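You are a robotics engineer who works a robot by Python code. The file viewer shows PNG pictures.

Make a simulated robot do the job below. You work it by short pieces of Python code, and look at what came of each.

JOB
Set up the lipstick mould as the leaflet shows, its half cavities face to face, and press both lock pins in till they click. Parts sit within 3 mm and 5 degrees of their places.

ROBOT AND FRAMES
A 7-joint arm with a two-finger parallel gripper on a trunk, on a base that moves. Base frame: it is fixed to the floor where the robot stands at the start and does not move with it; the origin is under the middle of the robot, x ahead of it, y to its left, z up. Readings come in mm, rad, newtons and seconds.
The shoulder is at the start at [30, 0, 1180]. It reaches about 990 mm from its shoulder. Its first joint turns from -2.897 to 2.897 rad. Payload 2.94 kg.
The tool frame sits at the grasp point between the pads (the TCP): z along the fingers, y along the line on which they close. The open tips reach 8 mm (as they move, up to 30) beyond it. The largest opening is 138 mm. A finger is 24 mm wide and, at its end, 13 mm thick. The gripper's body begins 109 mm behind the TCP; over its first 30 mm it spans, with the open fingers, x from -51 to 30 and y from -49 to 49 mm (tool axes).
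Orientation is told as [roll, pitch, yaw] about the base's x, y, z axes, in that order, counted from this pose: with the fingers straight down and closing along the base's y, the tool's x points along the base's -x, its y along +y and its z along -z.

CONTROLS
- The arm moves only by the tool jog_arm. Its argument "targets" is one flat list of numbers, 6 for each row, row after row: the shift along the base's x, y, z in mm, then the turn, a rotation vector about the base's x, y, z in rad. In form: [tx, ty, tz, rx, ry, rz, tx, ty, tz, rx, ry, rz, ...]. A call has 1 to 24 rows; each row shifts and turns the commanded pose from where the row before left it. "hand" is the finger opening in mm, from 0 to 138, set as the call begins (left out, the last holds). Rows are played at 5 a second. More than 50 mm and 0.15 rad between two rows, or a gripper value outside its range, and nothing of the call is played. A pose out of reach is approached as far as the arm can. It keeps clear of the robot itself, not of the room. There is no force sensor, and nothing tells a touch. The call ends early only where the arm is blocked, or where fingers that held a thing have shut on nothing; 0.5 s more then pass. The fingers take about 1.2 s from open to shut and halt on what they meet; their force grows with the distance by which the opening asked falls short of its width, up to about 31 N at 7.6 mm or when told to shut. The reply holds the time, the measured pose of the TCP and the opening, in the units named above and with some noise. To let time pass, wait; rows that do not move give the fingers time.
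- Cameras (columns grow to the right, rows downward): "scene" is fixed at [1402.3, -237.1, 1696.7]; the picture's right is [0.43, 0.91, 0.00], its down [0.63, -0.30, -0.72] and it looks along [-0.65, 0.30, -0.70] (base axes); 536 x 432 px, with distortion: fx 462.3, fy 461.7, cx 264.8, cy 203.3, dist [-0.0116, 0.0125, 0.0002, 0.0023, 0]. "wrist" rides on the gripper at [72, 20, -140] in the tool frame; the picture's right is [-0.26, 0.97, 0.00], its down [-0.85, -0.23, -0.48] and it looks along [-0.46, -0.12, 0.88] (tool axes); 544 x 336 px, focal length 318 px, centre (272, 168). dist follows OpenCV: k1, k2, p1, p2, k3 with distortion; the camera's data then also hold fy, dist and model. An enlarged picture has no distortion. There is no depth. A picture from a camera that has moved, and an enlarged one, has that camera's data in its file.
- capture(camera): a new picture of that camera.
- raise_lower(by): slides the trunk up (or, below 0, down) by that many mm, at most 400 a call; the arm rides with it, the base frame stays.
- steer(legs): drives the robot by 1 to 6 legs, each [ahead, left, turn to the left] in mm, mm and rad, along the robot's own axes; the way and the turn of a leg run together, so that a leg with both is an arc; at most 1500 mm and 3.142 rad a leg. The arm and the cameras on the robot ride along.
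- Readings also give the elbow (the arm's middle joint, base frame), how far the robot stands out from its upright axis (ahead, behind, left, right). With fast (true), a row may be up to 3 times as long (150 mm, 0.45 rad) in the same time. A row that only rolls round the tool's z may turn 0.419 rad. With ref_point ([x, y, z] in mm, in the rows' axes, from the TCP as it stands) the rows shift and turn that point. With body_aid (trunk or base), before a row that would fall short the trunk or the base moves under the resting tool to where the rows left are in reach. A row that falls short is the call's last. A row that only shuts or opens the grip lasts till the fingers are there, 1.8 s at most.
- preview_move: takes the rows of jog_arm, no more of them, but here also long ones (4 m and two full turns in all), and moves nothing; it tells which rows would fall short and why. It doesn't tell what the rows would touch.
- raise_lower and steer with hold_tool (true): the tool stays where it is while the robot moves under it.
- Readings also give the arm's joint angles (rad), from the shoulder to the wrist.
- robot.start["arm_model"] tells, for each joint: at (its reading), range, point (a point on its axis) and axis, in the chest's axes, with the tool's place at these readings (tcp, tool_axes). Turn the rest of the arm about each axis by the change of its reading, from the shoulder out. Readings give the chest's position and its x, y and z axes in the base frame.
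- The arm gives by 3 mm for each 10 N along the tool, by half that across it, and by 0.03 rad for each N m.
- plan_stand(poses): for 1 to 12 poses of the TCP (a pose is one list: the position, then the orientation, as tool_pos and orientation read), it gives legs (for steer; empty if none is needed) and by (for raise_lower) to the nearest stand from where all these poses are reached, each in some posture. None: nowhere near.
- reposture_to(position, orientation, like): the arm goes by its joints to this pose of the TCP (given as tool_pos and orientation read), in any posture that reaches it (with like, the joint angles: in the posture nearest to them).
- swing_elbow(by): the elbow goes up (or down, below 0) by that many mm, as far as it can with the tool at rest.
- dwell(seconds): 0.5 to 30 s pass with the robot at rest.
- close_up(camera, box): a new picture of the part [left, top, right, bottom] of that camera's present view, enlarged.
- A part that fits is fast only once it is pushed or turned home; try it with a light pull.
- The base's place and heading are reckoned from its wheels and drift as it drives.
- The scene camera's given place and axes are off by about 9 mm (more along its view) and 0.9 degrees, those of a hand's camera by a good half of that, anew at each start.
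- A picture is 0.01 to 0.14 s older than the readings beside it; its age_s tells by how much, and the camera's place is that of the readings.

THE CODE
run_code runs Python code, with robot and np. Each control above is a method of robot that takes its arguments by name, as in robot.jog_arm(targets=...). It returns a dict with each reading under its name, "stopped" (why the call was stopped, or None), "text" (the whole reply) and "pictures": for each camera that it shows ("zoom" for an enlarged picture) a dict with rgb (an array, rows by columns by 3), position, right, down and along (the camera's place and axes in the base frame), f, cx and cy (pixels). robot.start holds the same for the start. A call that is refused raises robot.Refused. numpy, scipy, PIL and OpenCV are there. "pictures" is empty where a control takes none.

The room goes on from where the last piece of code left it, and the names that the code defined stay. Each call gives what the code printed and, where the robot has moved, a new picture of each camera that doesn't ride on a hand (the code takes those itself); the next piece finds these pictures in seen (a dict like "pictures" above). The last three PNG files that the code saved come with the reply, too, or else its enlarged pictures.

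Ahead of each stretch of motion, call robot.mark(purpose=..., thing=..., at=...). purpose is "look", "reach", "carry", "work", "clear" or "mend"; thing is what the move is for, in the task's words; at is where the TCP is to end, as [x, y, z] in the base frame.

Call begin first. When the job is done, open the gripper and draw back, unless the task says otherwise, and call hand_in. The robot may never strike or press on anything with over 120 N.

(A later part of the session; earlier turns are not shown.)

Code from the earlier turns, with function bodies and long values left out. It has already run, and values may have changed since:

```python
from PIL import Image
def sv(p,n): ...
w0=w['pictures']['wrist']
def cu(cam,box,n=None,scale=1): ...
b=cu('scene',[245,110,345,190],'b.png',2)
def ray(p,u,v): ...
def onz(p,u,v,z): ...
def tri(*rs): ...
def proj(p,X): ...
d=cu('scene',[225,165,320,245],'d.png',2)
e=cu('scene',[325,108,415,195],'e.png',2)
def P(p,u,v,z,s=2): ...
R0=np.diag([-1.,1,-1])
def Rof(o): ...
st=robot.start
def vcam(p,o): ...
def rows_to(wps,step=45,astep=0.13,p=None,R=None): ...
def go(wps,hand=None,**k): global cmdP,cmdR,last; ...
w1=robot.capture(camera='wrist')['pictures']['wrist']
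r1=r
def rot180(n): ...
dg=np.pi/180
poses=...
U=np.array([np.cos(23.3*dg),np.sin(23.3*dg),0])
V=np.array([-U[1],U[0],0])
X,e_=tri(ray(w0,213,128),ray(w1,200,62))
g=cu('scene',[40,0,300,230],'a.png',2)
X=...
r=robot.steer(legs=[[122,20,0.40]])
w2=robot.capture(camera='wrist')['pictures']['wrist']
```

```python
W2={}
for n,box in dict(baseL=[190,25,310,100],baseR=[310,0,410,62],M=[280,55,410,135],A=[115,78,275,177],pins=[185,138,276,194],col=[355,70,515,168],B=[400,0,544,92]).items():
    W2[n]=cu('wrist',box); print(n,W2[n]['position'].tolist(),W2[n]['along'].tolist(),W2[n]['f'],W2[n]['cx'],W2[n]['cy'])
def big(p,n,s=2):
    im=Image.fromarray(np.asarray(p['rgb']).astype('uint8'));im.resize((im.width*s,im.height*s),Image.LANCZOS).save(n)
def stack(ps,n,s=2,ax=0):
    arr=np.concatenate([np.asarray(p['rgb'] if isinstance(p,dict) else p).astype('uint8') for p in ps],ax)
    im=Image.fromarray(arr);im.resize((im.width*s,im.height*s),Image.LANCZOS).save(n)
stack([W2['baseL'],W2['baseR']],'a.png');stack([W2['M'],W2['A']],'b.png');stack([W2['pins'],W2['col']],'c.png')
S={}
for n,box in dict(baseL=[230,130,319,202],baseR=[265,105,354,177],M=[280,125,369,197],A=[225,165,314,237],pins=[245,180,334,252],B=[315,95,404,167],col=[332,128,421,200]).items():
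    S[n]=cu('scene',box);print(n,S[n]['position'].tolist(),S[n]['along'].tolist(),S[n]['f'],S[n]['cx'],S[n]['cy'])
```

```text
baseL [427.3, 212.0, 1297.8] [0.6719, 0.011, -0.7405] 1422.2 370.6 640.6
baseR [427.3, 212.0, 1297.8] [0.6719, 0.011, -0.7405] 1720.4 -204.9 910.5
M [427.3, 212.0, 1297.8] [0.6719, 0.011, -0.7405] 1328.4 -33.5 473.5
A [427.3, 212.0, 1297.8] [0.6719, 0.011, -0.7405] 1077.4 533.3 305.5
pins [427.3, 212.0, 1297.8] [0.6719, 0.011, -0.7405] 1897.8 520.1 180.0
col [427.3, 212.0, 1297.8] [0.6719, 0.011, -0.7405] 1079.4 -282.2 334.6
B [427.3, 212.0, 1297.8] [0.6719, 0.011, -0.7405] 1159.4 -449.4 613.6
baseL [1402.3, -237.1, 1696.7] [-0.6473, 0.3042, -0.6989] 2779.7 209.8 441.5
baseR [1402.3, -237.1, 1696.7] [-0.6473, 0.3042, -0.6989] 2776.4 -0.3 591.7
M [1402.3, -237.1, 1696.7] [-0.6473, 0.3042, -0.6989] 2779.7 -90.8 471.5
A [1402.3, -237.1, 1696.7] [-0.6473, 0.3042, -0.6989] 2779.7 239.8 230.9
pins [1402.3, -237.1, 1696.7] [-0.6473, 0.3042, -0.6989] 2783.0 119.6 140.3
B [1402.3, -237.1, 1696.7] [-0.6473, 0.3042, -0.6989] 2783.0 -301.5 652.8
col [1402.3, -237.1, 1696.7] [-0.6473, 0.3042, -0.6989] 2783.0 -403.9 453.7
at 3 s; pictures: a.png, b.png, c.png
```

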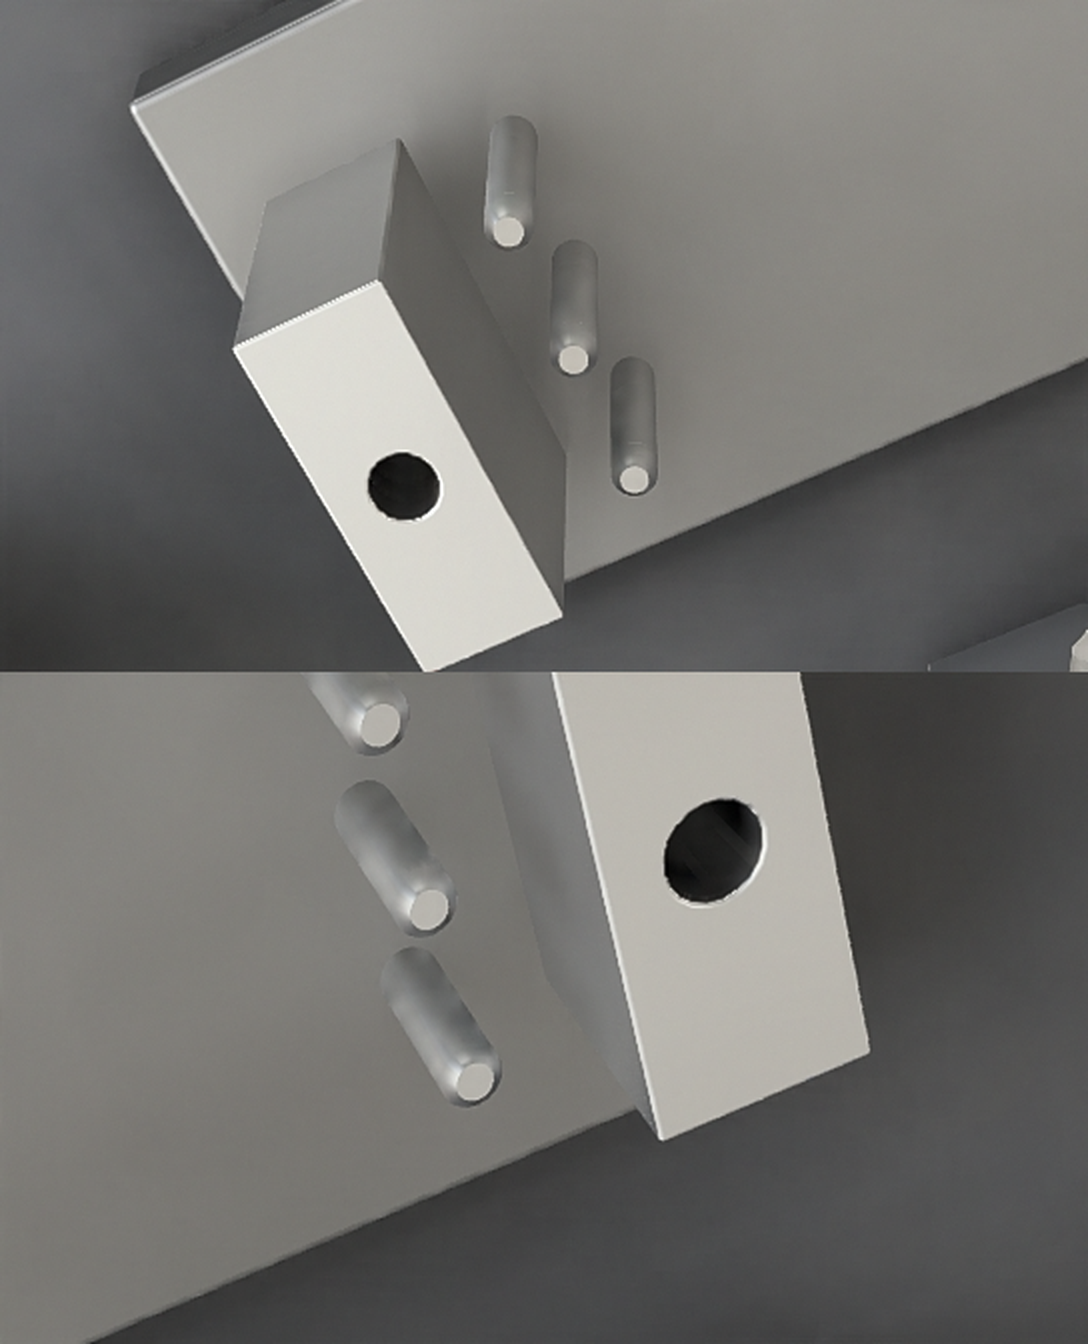

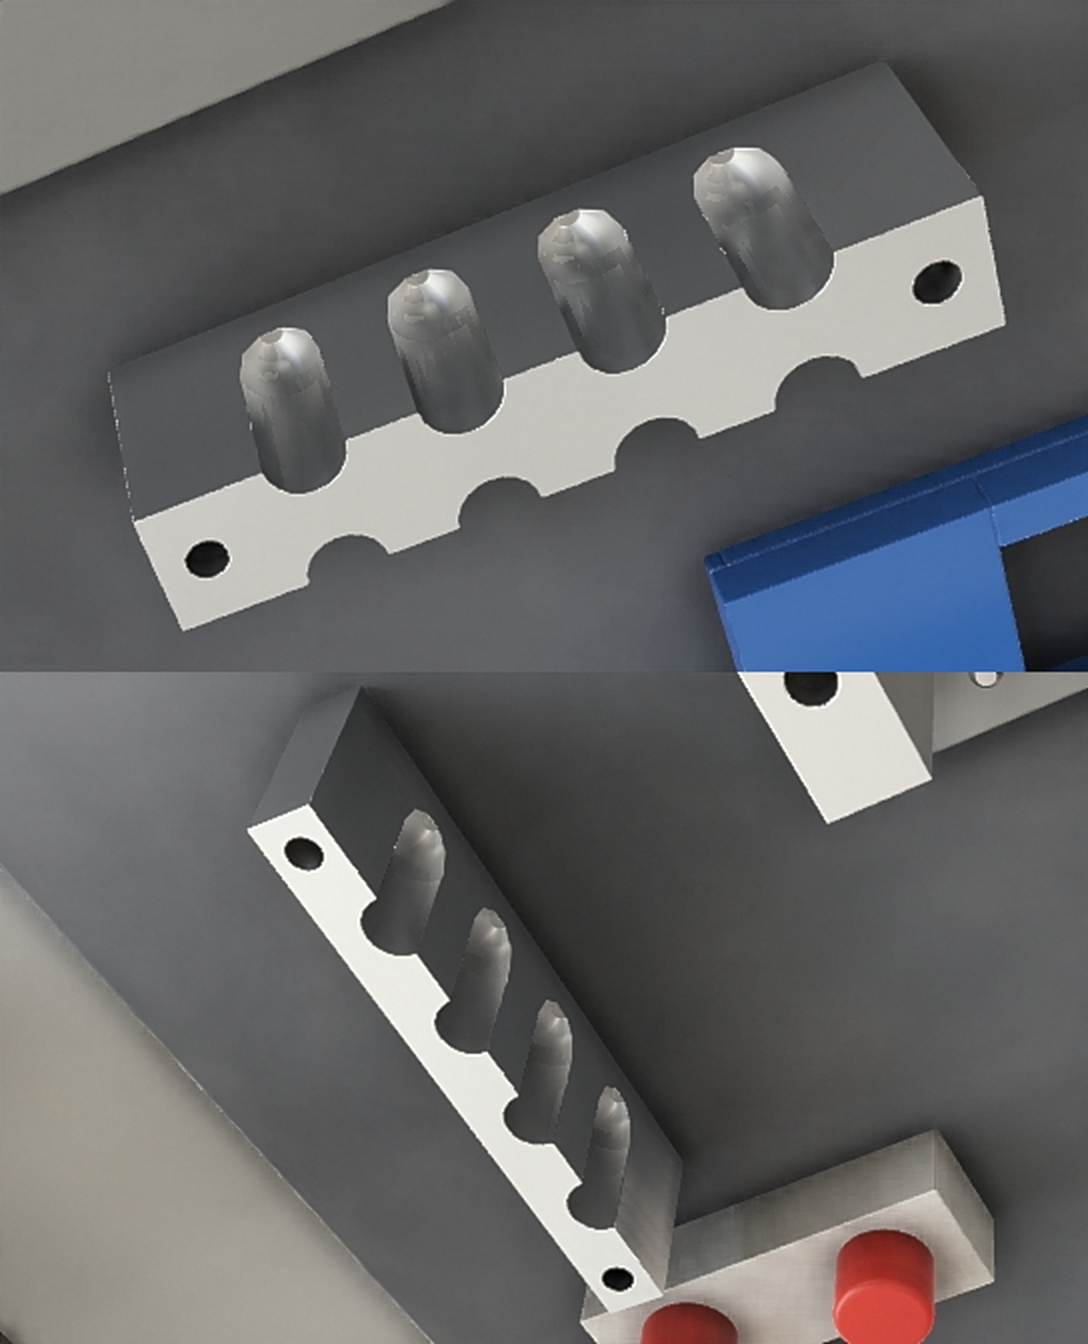

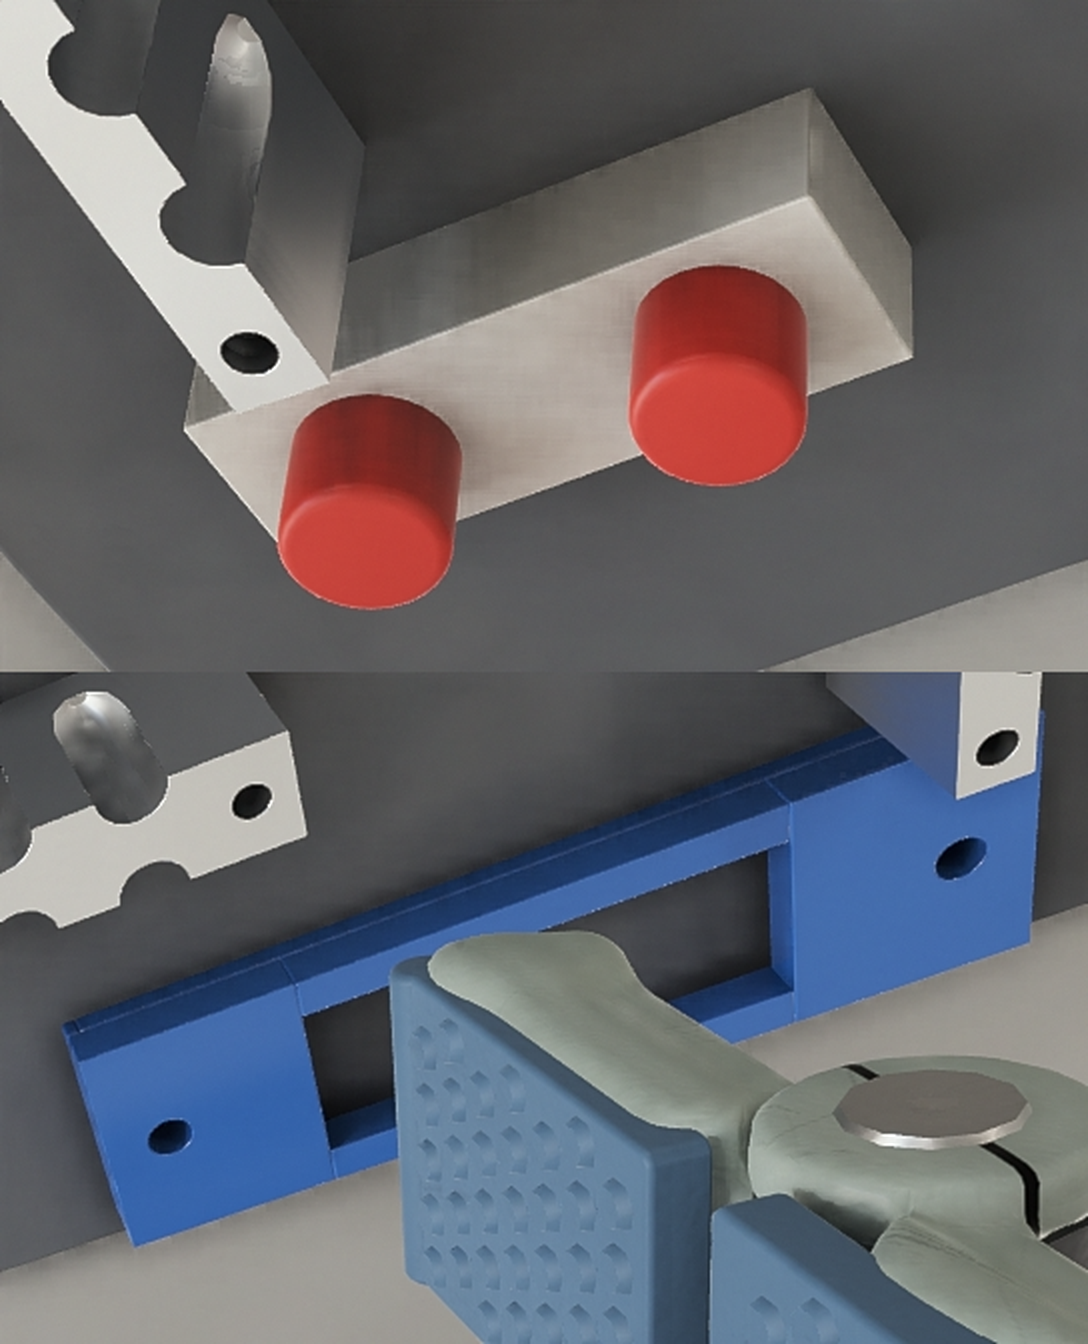

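```python
src='''
import numpy as np, cv2
from scipy.spatial.transform import Rotation as Rot
from scipy.optimize import least_squares
from scipy.ndimage import map_coordinates, gaussian_filter
from PIL import Image
PAR={};PRI={}
def addp(n,v,s=None):
    PAR[n]=np.atleast_1d(np.array(v,float))
    if s is not None: PRI[n]=(PAR[n].copy(),np.ones(len(PAR[n]))*np.array(s,float))
def rv(v): return cv2.Rodrigues(np.array(v,float))[0]
def camR_of(p):
    M=np.stack([p['right'],p['down'],p['along']],1);u,s,vt=np.linalg.svd(M);return u@vt
def cam(p,g):
    if '_R' not in p: p['_R']=camR_of(p)
    R=p['_R'];o=np.array(p['position'],float)
    if g=='scene':
        d=PAR['scene'];o=o+d[:3];R=R@rv(d[3:6]);k=1+PAR['fs'][0]
    else:
        d=PAR['mount'];o=o+R@d[:3];R=R@rv(d[3:6]);k=1+PAR['fw'][0]
        d=PAR[g];o=o+d[:3];R=rv(d[3:6])@R
    return dict(position=o,right=R[:,0],down=R[:,1],along=R[:,2],f=p['f']*k,cx=p['cx'],cy=p['cy'])
def prj(p,X):
    X=np.asarray(X,float)-p['position'];z=X@p['along']
    return np.stack([p['cx']+p['f']*(X@p['right'])/z,p['cy']+p['f']*(X@p['down'])/z],-1)
def pose(o):
    q=PAR[o]
    if len(q)==3: return np.array([q[0],q[1],PAR['z0'][0]]),rv([0,0,q[2]])
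    return q[:3],rv([0,0,q[5]])@rv([q[3],q[4],0])
def W(o,X):
    t,R=pose(o);return np.asarray(X,float)@R.T+t
def loc(o,k,a=0,b=0,c=1):
    t=o[0]
    if t in 'ABM':
        L,To,Tm,H,D,rh=PAR['pl'];T=Tm if t=='M' else To
        return [a*D/2,0,H*c] if k=='h' else [a*L/2,b*T/2,H*c]
    if t=='b':
        Lb,Wb,Hb,Dp,xi,xo,wp,Hp,Hd,pit,rp,rt=PAR['bs'];D=PAR['pl'][4]
        if k=='h':return [a*Dp/2,0,Hp]
        if k=='i':return [a*xi,b*wp/2,Hp if c else Hb]
        if k=='o':return [a*xo,b*wp/2,Hp if c else Hb]
        if k=='d':return [a*D/2,b*pit,Hd if c else Hb]
        return [a*Lb/2,b*Wb/2,Hb*c]
    if t=='C':
        L,Wd,H,lw,ww,rc=PAR['co']
        if k=='h':return [a*PAR['bs'][3]/2,0,H]
        if k=='w':return [a*lw/2,b*ww/2,H]
        return [a*L/2,b*Wd/2,H*c]
    if t=='H':
        L,Wd,H,D,Hp=PAR['ho']
        return [a*D/2,0,Hp] if k=='h' else [a*L/2,b*Wd/2,H*c]
def solve(names,fun,loss='soft_l1',cov=False):
    sz=[len(PAR[n]) for n in names];x0=np.concatenate([PAR[n] for n in names])
    def setx(x):
        i=0
        for n,s in zip(names,sz):PAR[n]=x[i:i+s].copy();i+=s
    def F(x):
        setx(x);r=fun()
        if loss: r=np.sign(r)*np.sqrt(2*(np.sqrt(1+r*r)-1))
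        return np.concatenate([r]+[(PAR[n]-PRI[n][0])/PRI[n][1] for n in names if n in PRI])
    def J(x):
        f0=F(x);o=np.zeros((len(f0),len(x)))
        for i in range(len(x)):
            y=x.copy();y[i]+=1e-5;o[:,i]=(F(y)-f0)/1e-5
        return o
    s=least_squares(F,x0,jac=J,x_scale='jac',max_nfev=40);setx(s.x)
    sd=np.sqrt(np.diag(np.linalg.pinv(s.jac.T@s.jac,rcond=1e-15)));out={};i=0
    for n,k in zip(names,sz):out[n]=sd[i:i+k];i+=k
    return out
'''
open('ba.py','w').write(src);exec(src)
addp('scene',np.zeros(6),[9,9,9,.015,.015,.015]);addp('mount',np.zeros(6),[4,4,4,.008,.008,.008]);addp('fs',0,.003);addp('fw',0,.003)
NZ=[.3,.3,.3,.0012,.0012,.0012]
addp('s2',np.zeros(6),NZ);addp('z0',915,50)
addp('pl',[125,12,24,45,111,3.5],10);addp('bs',[200,85,10,158,68,90,50,55,42,18,4,1.8],10);addp('co',[190,60,16,90,40,4.5],10);addp('ho',[90,32,22,50,44],10)
addp('A',[674,92,21*dg]);addp('B',[553,460,23*dg]);addp('M',[631,300,113*dg]);addp('base',[550,240,113*dg]);addp('C',[673,440,113*dg]);addp('H',[757,140,113*dg])
OBS=[]
def ob(p,g,o,lst,dy=0):
    for k,u,v in lst: OBS.append((p,g,o,k,np.array([u/2,(v-dy)/2])))
Sb,Sd,Se=b,d,e
ob(Sd,'scene','A',[(('h',-1),180,165),(('h',1),545,406),(('c',-1,-1),137,161),(('c',-1,1),176,136),(('c',1,1),593,410),(('c',1,-1),552,440),(('c',-1,-1,0),144,312),(('c',1,-1,0),550,587),(('c',1,1,0),588,558)])
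ob(Sd,'scene','H',[(('c',-1,1),544,612),(('c',-1,-1),653,680),(('c',1,-1),921,451),(('c',-1,1,0),543,681),(('c',-1,-1,0),650,750),(('c',1,-1,0),914,519),(('h',-1),661,535),(('h',1),813,409)])
ob(Sb,'scene','base',[(('h',-1),251,513),(('h',1),665,217),(('o',-1,1),146,491),(('i',-1,1),200,453),(('i',-1,-1),357,537),(('o',-1,-1),303,577),(('o',-1,-1,0),300,724),(('o',-1,1,0),148,637),(('i',1,1),566,198),(('o',1,1),615,164),(('o',1,-1),767,238),(('i',1,-1),719,274),(('i',1,-1,0),707,418),(('d',1,1),548,280),(('d',1,0),604,308),(('d',1,-1),661,337),(('d',-1,-1),372,549),(('c',-1,1),66,631),(('c',-1,-1),329,783),(('c',1,-1),831,397),(('c',-1,-1,0),329,815)])
ob(Sb,'scene','M',[(('h',-1),700,622),(('h',1),981,404),(('c',-1,1),641,619),(('c',-1,-1),718,660),(('c',1,-1),1037,408),(('c',1,1),964,371),(('c',-1,-1,0),704,806)])
ob(Se,'scene','B',[(('h',-1),264,99),(('h',1),602,254),(('c',-1,-1),229,98),(('c',-1,1),254,80),(('c',1,1),640,256),(('c',1,-1),616,277),(('c',1,-1,0),589,408),(('c',-1,-1,0),214,231)])
ob(Se,'scene','C',[(('h',-1),441,681),(('h',1),758,396),(('c',-1,1),320,661),(('c',-1,-1),507,758),(('c',1,-1),875,416),(('c',1,1),696,333),(('c',-1,-1,0),500,799)])
ob(W2['baseL'],'s2','base',[(('o',-1,1),234,349),(('i',-1,1),380,281),(('i',-1,-1),563,616),(('h',-1),404,486),(('i',-1,1,0),399,139),(('d',-1,1),508,231),(('d',-1,0),573,359),(('d',-1,-1),634,479),(('c',-1,1),131,106)])
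ob(W2['baseR'],'s2','base',[(('d',1,1),380,724),(('d',1,0),428,909),(('d',1,-1),474,1082),(('h',1),714,852),(('i',1,-1),661,1140),(('o',1,-1),870,1050)],672)
ob(W2['M'],'s2','M',[(('h',-1),207,559),(('h',1),937,282),(('c',-1,1),134,521),(('c',-1,-1),184,630),(('c',1,-1),1005,324),(('c',1,1),982,196),(('c',-1,1,0),109,370),(('c',1,1,0),886,60)])
ob(W2['A'],'s2','A',[(('h',-1),304,854),(('h',1),618,1279),(('c',-1,-1),248,830),(('c',-1,1),309,804),(('c',1,1),662,1295),(('c',1,-1),610,1314),(('c',-1,1,0),360,687),(('c',1,1,0),682,1161)],672)
ob(W2['pins'],'s2','H',[(('c',-1,1),185,429),(('c',1,1),808,196),(('c',1,-1),913,356),(('c',1,1,0),811,89),(('h',-1),366,547),(('h',1),719,421)])
ob(W2['col'],'s2','C',[(('h',-1),170,1136),(('h',1),960,858),(('c',-1,-1),134,1246),(('c',1,-1),1030,941),(('c',-1,1),78,1062)],672)
ob(W2['col'],'s2','B',[(('h',1),997,747),(('c',1,-1),957,798),(('c',1,1),1035,771)],672)
def fpts():
    cc={};r=[]
    for p,g,o,k,uv in OBS:
        if id(p) not in cc: cc[id(p)]=cam(p,g)
        r.append(prj(cc[id(p)],W(o,loc(o,*k)))-uv)
    return np.concatenate(r)/.5
names=list(PAR)
sd=solve(names,fpts)
for n in names: print(n,PAR[n].round(4).tolist(),sd[n].round(3).tolist())
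rr=fpts()*.5;print(rr.std(),abs(rr).max())
for p,rd in [(w0,st),(w1,r1),(w2,r)]:
    Rt=Rof(rd['orientation']);print(Rt.T@(p['position']-rd['tool_pos']),Rot.from_matrix(Rt.T@camR_of(p)).as_rotvec().round(4).tolist())
```

```text
scene [5.4845, 2.2767, -0.1209, 0.001, 0.0169, 0.0159] [7.707, 5.934, 4.815, 0.001, 0.003, 0.003]
mount [5.8337, -0.4901, 2.464, 0.0007, -0.0069, 0.0036] [3.763, 3.895, 3.7, 0.002, 0.003, 0.003]
fs [0.0009] [0.003]
fw [-0.0] [0.002]
s2 [0.0044, 0.0267, -0.0092, -0.0001, -0.0, -0.0003] [0.3, 0.3, 0.3, 0.001, 0.001, 0.001]
z0 [907.5879] [5.255]
pl [127.8923, 12.5663, 22.2276, 45.2591, 111.9544, 3.5] [1.079, 0.161, 0.232, 0.403, 0.948, 10.0]
bs [197.81, 84.5647, 11.9295, 158.7252, 69.4463, 89.3619, 48.6478, 57.518, 42.3852, 18.0542, 4.0, 1.8] [1.686, 0.75, 0.27, 1.348, 0.59, 0.759, 0.424, 0.52, 0.403, 0.162, 10.0, 10.0]
co [186.4647, 56.3035, 14.4861, 90.0, 40.0, 4.5] [1.597, 0.523, 0.215, 10.0, 10.0, 10.0]
ho [91.1275, 29.9483, 21.6039, 50.845, 39.0022] [0.774, 0.287, 0.239, 0.478, 0.371]
A [678.9871, 105.7337, 0.3434] [3.829, 3.721, 0.005]
B [564.8997, 479.6887, 0.3805] [4.035, 4.636, 0.005]
M [640.7088, 316.9653, 1.9478] [3.858, 3.955, 0.005]
base [562.2968, 255.9619, 1.9537] [3.77, 3.792, 0.004]
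C [687.7169, 455.7468, 1.9588] [4.106, 4.538, 0.005]
H [762.0368, 155.3398, 1.9548] [4.037, 3.762, 0.005]
0.4371370337627502 2.642127917536527
[  69.92   19.63 -138.2 ] [-0.3482, -0.4533, 1.7933]
[  70.51   19.59 -139.36] [-0.3472, -0.453, 1.7945]
[  73.49   20.28 -140.5 ] [-0.3453, -0.4549, 1.7933]
at 3 s; pictures: none, as the robot has not moved
```

```python
FL=cu('wrist',[40,170,200,268]);FR=cu('wrist',[370,100,530,198])
stack([FL,FR],'a.png')
SF=cu('scene',[222,0,322,85],'b.png',2)
def pv(wps):
    rows,p,R=rows_to(wps,step=150,astep=.4)
    print(robot.preview_move(targets=[float(x) for x in rows.ravel()])['text'])
def Y(a): return Rof([0,0,a])
pv([([679,106,1030],Y(.343)),([679,106,970],None),([679,106,1040],None),([579,263,1040],Y(1.954)),([579,263,980],None),([641,317,1040],None),([565,480,1020],Y(.38)),([545,249,1040],Y(-1.19)),([688,456,1000],None),([688,456,935],None)])
```

```text
every row is in reach
at 3 s; pictures: scene, a.png, b.png
```

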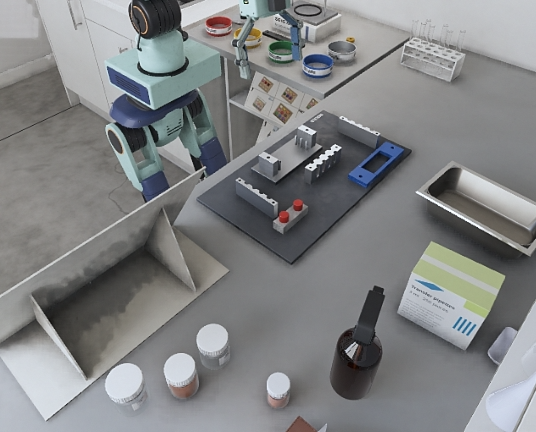

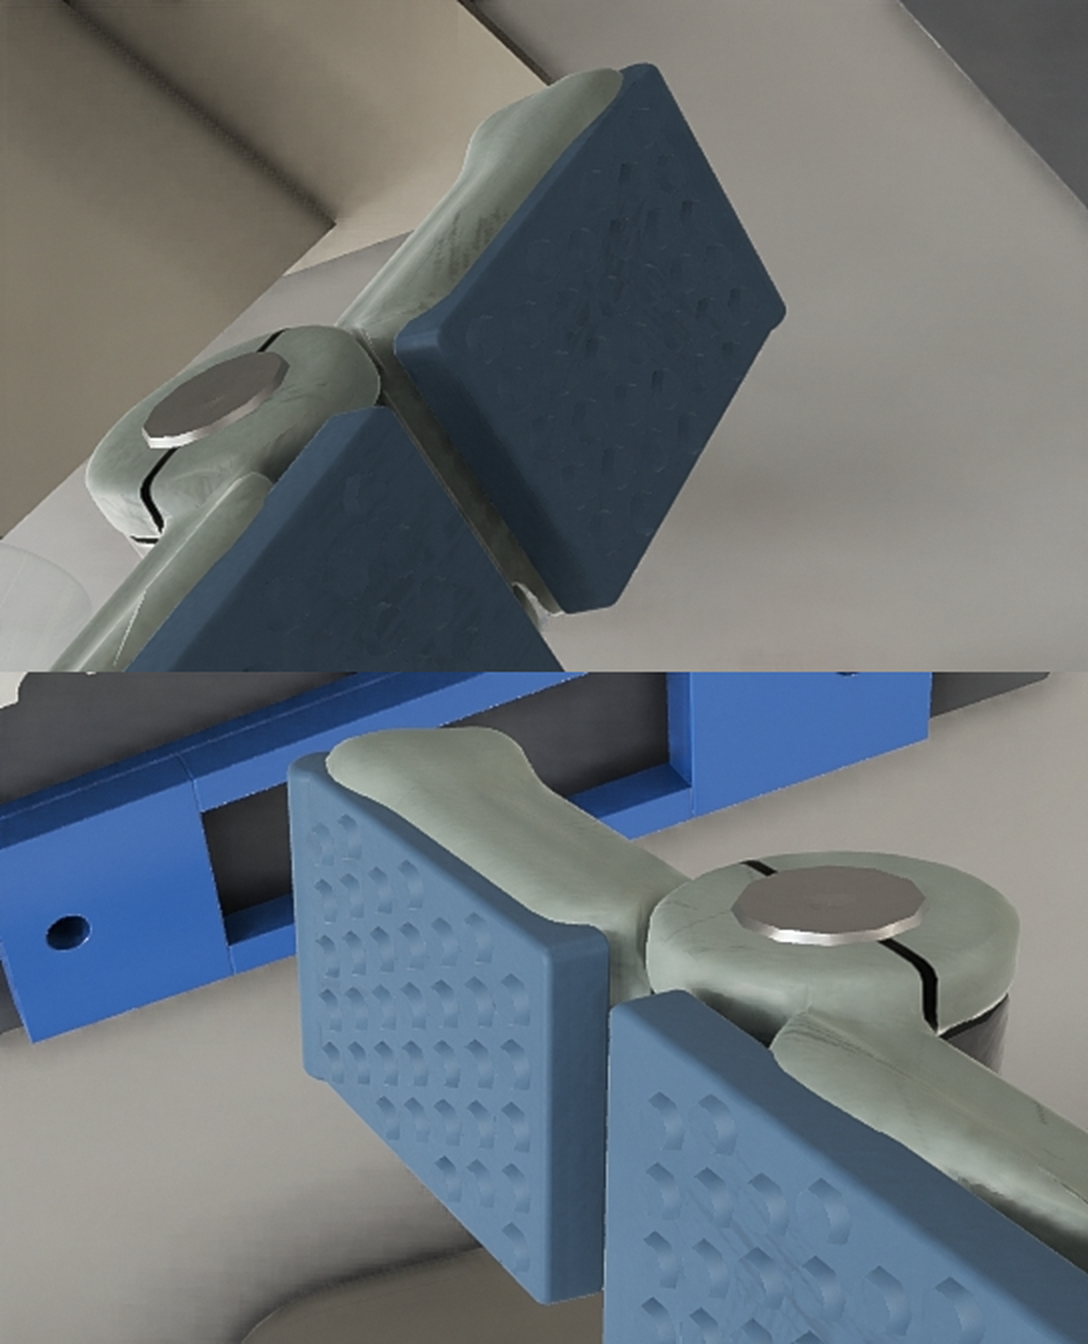

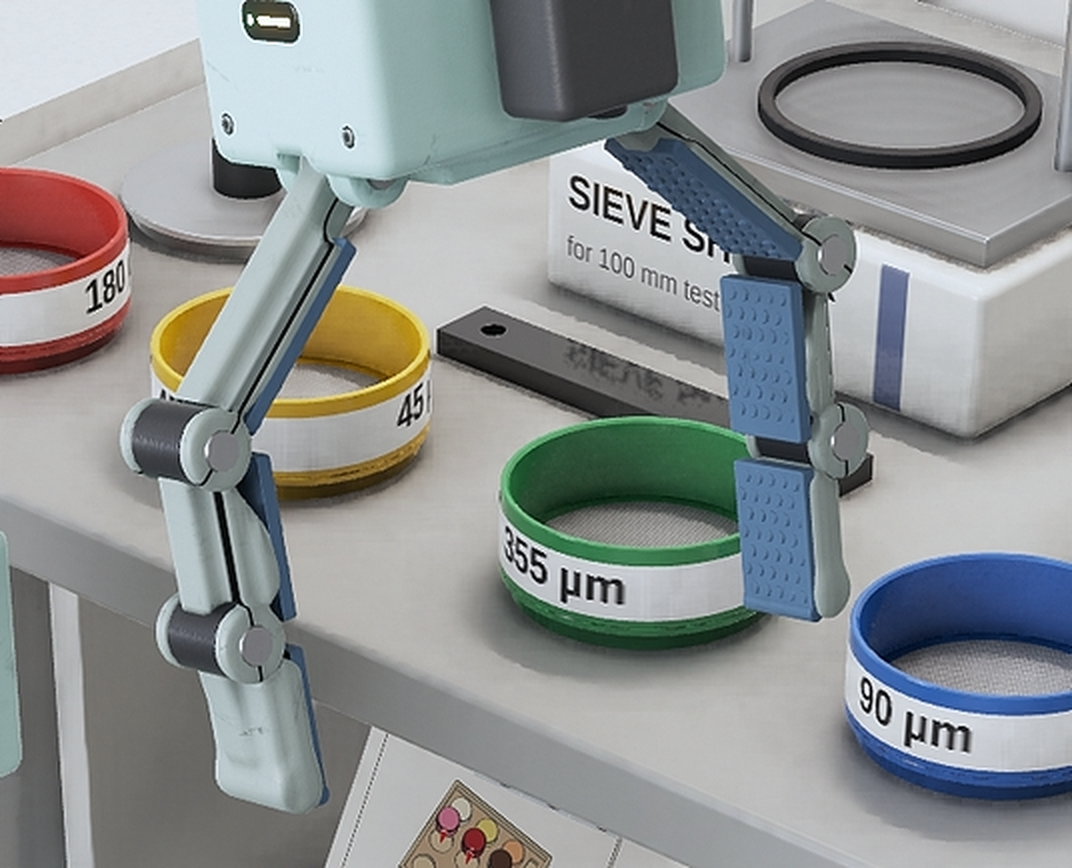

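```python
CT=np.array([72.,20,-140]);CR=Rot.from_rotvec([-0.3469,-0.4537,1.7937]).as_matrix();print(CR.round(4).tolist())
al=-CT/np.linalg.norm(CT);print(al.tolist())
def tcam(p,d=None):
    d=PAR['mount'] if d is None else d
    R=CR@rv(d[3:]);return dict(position=CT+CR@d[:3],right=R[:,0],down=R[:,1],along=R[:,2],f=p['f']*(1+PAR['fw'][0]),cx=p['cx'],cy=p['cy'])
def onplane(p,u,v,ax,val):
    o,d=ray(p,u,v);return o+d*(val-o[ax])/d[ax]
for dd in (np.zeros(6),PAR['mount']):
    for u,v in [(655,62),(790,316),(440,335),(612,608)]: print(onplane(tcam(FL,dd),u/2,v/2,1,-69))
    for u,v in [(287,757),(303,1078),(548,955),(543,1305)]: print(onplane(tcam(FR,dd),u/2,(v-672)/2,1,69))
    print(onplane(tcam(FL,dd),216/2,397/2,0,13),onplane(tcam(FR,dd),828/2,(900-672)/2,0,13))
Rt=Rof(r['orientation'])
print([ (prj(cam(SF,'scene'),np.array(r['tool_pos'])+Rt@x)*2) for x in ([-12,69,8],[12,69,8],[-12,-69,8])])
```

```text
[[-0.2622, -0.8489, -0.4588], [0.965, -0.2307, -0.1247], [-0.0, -0.4755, 0.8797]]
[-0.45370142267826263, -0.12602817296618407, 0.8821972107632884]
[ 10.68 -69.     1.08]
[-13.53 -69.     0.5 ]
[ 11.36 -69.   -33.28]
[-11.63 -69.   -33.7 ]
[11.11 69.   -2.02]
[-14.07  69.    -1.12]
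[ 12.13  69.   -37.02]
[-10.7   69.   -36.25]
[ 13.   -81.01 -37.3 ] [ 13.    81.33 -39.5 ]
[  6.27 -69.    10.24]
[-18.99 -69.     9.43]
[  6.81 -69.   -25.65]
[-17.22 -69.   -26.23]
[ 14.5   69.   -12.23]
[ -8.6   69.   -10.93]
[ 15.53  69.   -44.24]
[ -5.33  69.   -43.21]
[ 13.   -73.91 -37.67] [ 13.    83.47 -40.92]
[array([779.91, 635.46]), array([711.72, 621.96]), array([314.79, 815.3 ])]
at 3 s; pictures: none, as the robot has not moved
```

```python
addp('fg',[12,69,0,-35,13,81,-38],[1,.7,20,20,3,5,20])
FO=[(FL,(655,62),(1,-1,0)),(FL,(790,316),(-1,-1,0)),(FL,(440,335),(1,-1,1)),(FL,(612,608),(-1,-1,1)),(FR,(287,85),(1,1,0)),(FR,(303,406),(-1,1,0)),(FR,(548,283),(1,1,1)),(FR,(543,633),(-1,1,1)),(FL,(216,397),(1,-1,2)),(FR,(828,228),(1,1,2))]
def ffing():
    g=PAR['fg'];r=[]
    for p,uv,(a_,b_,k) in FO:
        X=[a_*g[0],b_*g[1],g[2+k]] if k<2 else [g[4],b_*g[5],g[6]]
        r.append((prj(tcam(p),X)-np.array(uv)/2)/(4 if k<2 else 1.5))
    return np.concatenate(r)
PRI['s2']=(np.zeros(6),np.array([.7,.7,.7,.002,.002,.002]))
names=list(PAR)
sd=solve(names,lambda:np.r_[fpts(),ffing()])
for n in names: print(n,PAR[n].round(4).tolist(),sd[n].round(3).tolist())
print(ffing())
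```

```text
scene [3.4665, 5.2351, 0.4491, 0.0014, 0.0111, 0.0099] [7.507, 4.247, 4.702, 0.001, 0.002, 0.002]
mount [-0.6293, -0.1193, -0.2105, 0.0009, -0.0014, -0.0056] [0.52, 1.798, 3.115, 0.002, 0.003, 0.001]
fs [0.0019] [0.003]
fw [-0.0009] [0.002]
s2 [-0.0196, -0.0294, -0.0013, 0.0015, 0.0001, -0.0024] [0.699, 0.698, 0.698, 0.002, 0.002, 0.002]
z0 [911.5889] [4.728]
pl [127.2999, 12.508, 22.1264, 45.0329, 111.4357, 3.5] [1.01, 0.156, 0.222, 0.379, 0.887, 10.0]
bs [196.9168, 84.1757, 11.8619, 157.9806, 69.1269, 88.949, 48.4153, 57.2343, 42.174, 17.9661, 4.0, 1.8] [1.58, 0.706, 0.265, 1.262, 0.553, 0.71, 0.398, 0.488, 0.381, 0.153, 10.0, 10.0]
co [185.5917, 56.0355, 14.3993, 90.0, 40.0, 4.5] [1.496, 0.494, 0.21, 10.0, 10.0, 10.0]
ho [90.742, 29.8042, 21.5086, 50.6173, 38.8276] [0.724, 0.272, 0.229, 0.455, 0.351]
A [676.8965, 101.6195, 0.3517] [2.389, 1.243, 0.003]
B [560.1036, 472.8977, 0.3885] [1.904, 2.29, 0.004]
M [636.9628, 311.5728, 1.9565] [2.164, 1.213, 0.003]
base [559.4545, 250.1956, 1.9623] [1.729, 0.901, 0.003]
C [682.5567, 450.0942, 1.9674] [2.531, 2.161, 0.003]
H [759.1336, 151.6875, 1.9635] [2.92, 1.134, 0.003]
fg [11.7249, 69.0238, -1.0165, -34.4658, 13.1438, 81.52, -37.9715] [0.272, 0.671, 3.768, 3.64, 0.773, 1.247, 3.802]
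[-0.47  0.11 -0.63 -0.95  0.3   0.5   0.92  0.8   0.84 -0.45  1.07 -2.47 -1.23 -0.15 -0.47  1.01  0.14  0.76 -0.12 -0.58]
at 3 s; pictures: none, as the robot has not moved
```

```python
robot.mark(purpose='reach',thing='outer mould plate',at=[677,102,970])
r=go([([677,101.6,1025],Y(.3517))],hand=36);print(r['text'])
w3=robot.capture(camera='wrist')['pictures']['wrist'];big(w3,'a.png')
def tool_from(p):
    R=camR_of(p)@CR.T;t=p['position']-R@CT
    return t,R
def show_tool(p):
    t,R=tool_from(p);print('tool from cam',t,Rot.from_matrix(R@R0.T).as_euler('xyz').round(4).tolist())
show_tool(w2);show_tool(w3)
```

```text
cmd [ 677.   101.6 1025. ] [0.0, 0.0, 0.3517] | got [676.2, 101.1, 1026.8] [0.005, 0.003, 0.354] w 35.7 stopped None
t: 5.1
tool_pos: [676.2, 101.1, 1026.8]
orientation: [0.005, 0.003, 0.354]
width: 35.7
joint angles: [0.291, 0.588, -0.024, 1.562, 0.021, 0.997, -0.283]
elbow: [368.2, 75.3, 1459.6]
joints allow a turn about the tool's z of: [4.014, -3.491]
trunk travel left (down, up): [-400.0, 53.0]
robot x, y, heading: [114.8, 42.5, 0.393]
stands out: [595.0, 283.0, 283.0, 283.0]
chest position: [113.8, 42.9, 1179.8]
chest axes: [[0.9232, 0.3844, 0.0004], [-0.3844, 0.9232, -0.0003], [-0.0005, 0.0001, 1.0]]
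tool from cam [ 533.3   213.36 1179.71] [-0.0247, -0.2425, 0.2359]
tool from cam [ 677.77  100.37 1024.86] [0.0056, 0.0032, 0.3538]
at 5 s; pictures: scene, a.png
```

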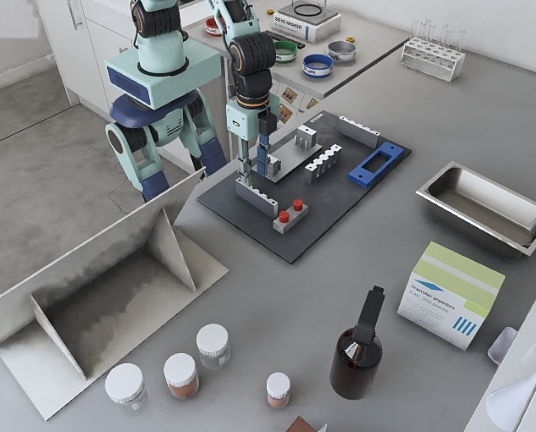

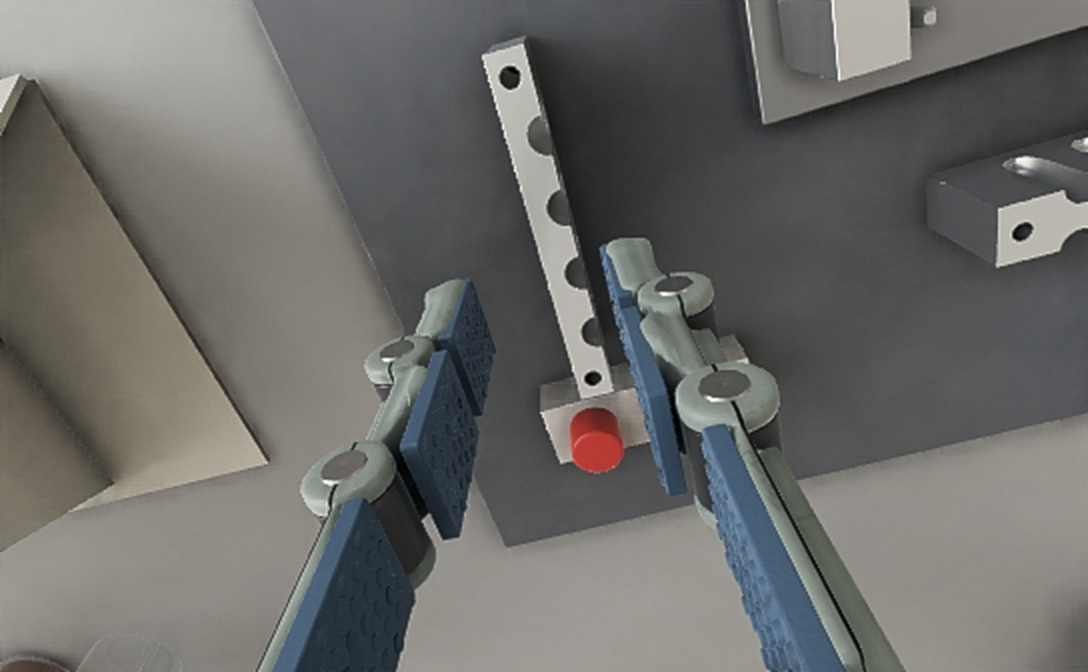

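```python
W3={n:cu('wrist',bx) for n,bx in dict(A1=[190,10,350,108],A2=[215,145,375,243],base=[360,0,490,80],M=[430,65,544,140],F=[170,110,400,252]).items()}
stack([W3['A1'],W3['A2']],'a.png');stack([W3['base'],W3['M']],'b.png')
S3=cu('scene',[212,140,301,212]);
im=np.zeros((434+336,544,3),'uint8');im[:336]=W3['F']['rgb'];im[336:,:536]=S3['rgb'];stack([im],'c.png')
```

```text
at 5 s; pictures: a.png, b.png, c.png
```

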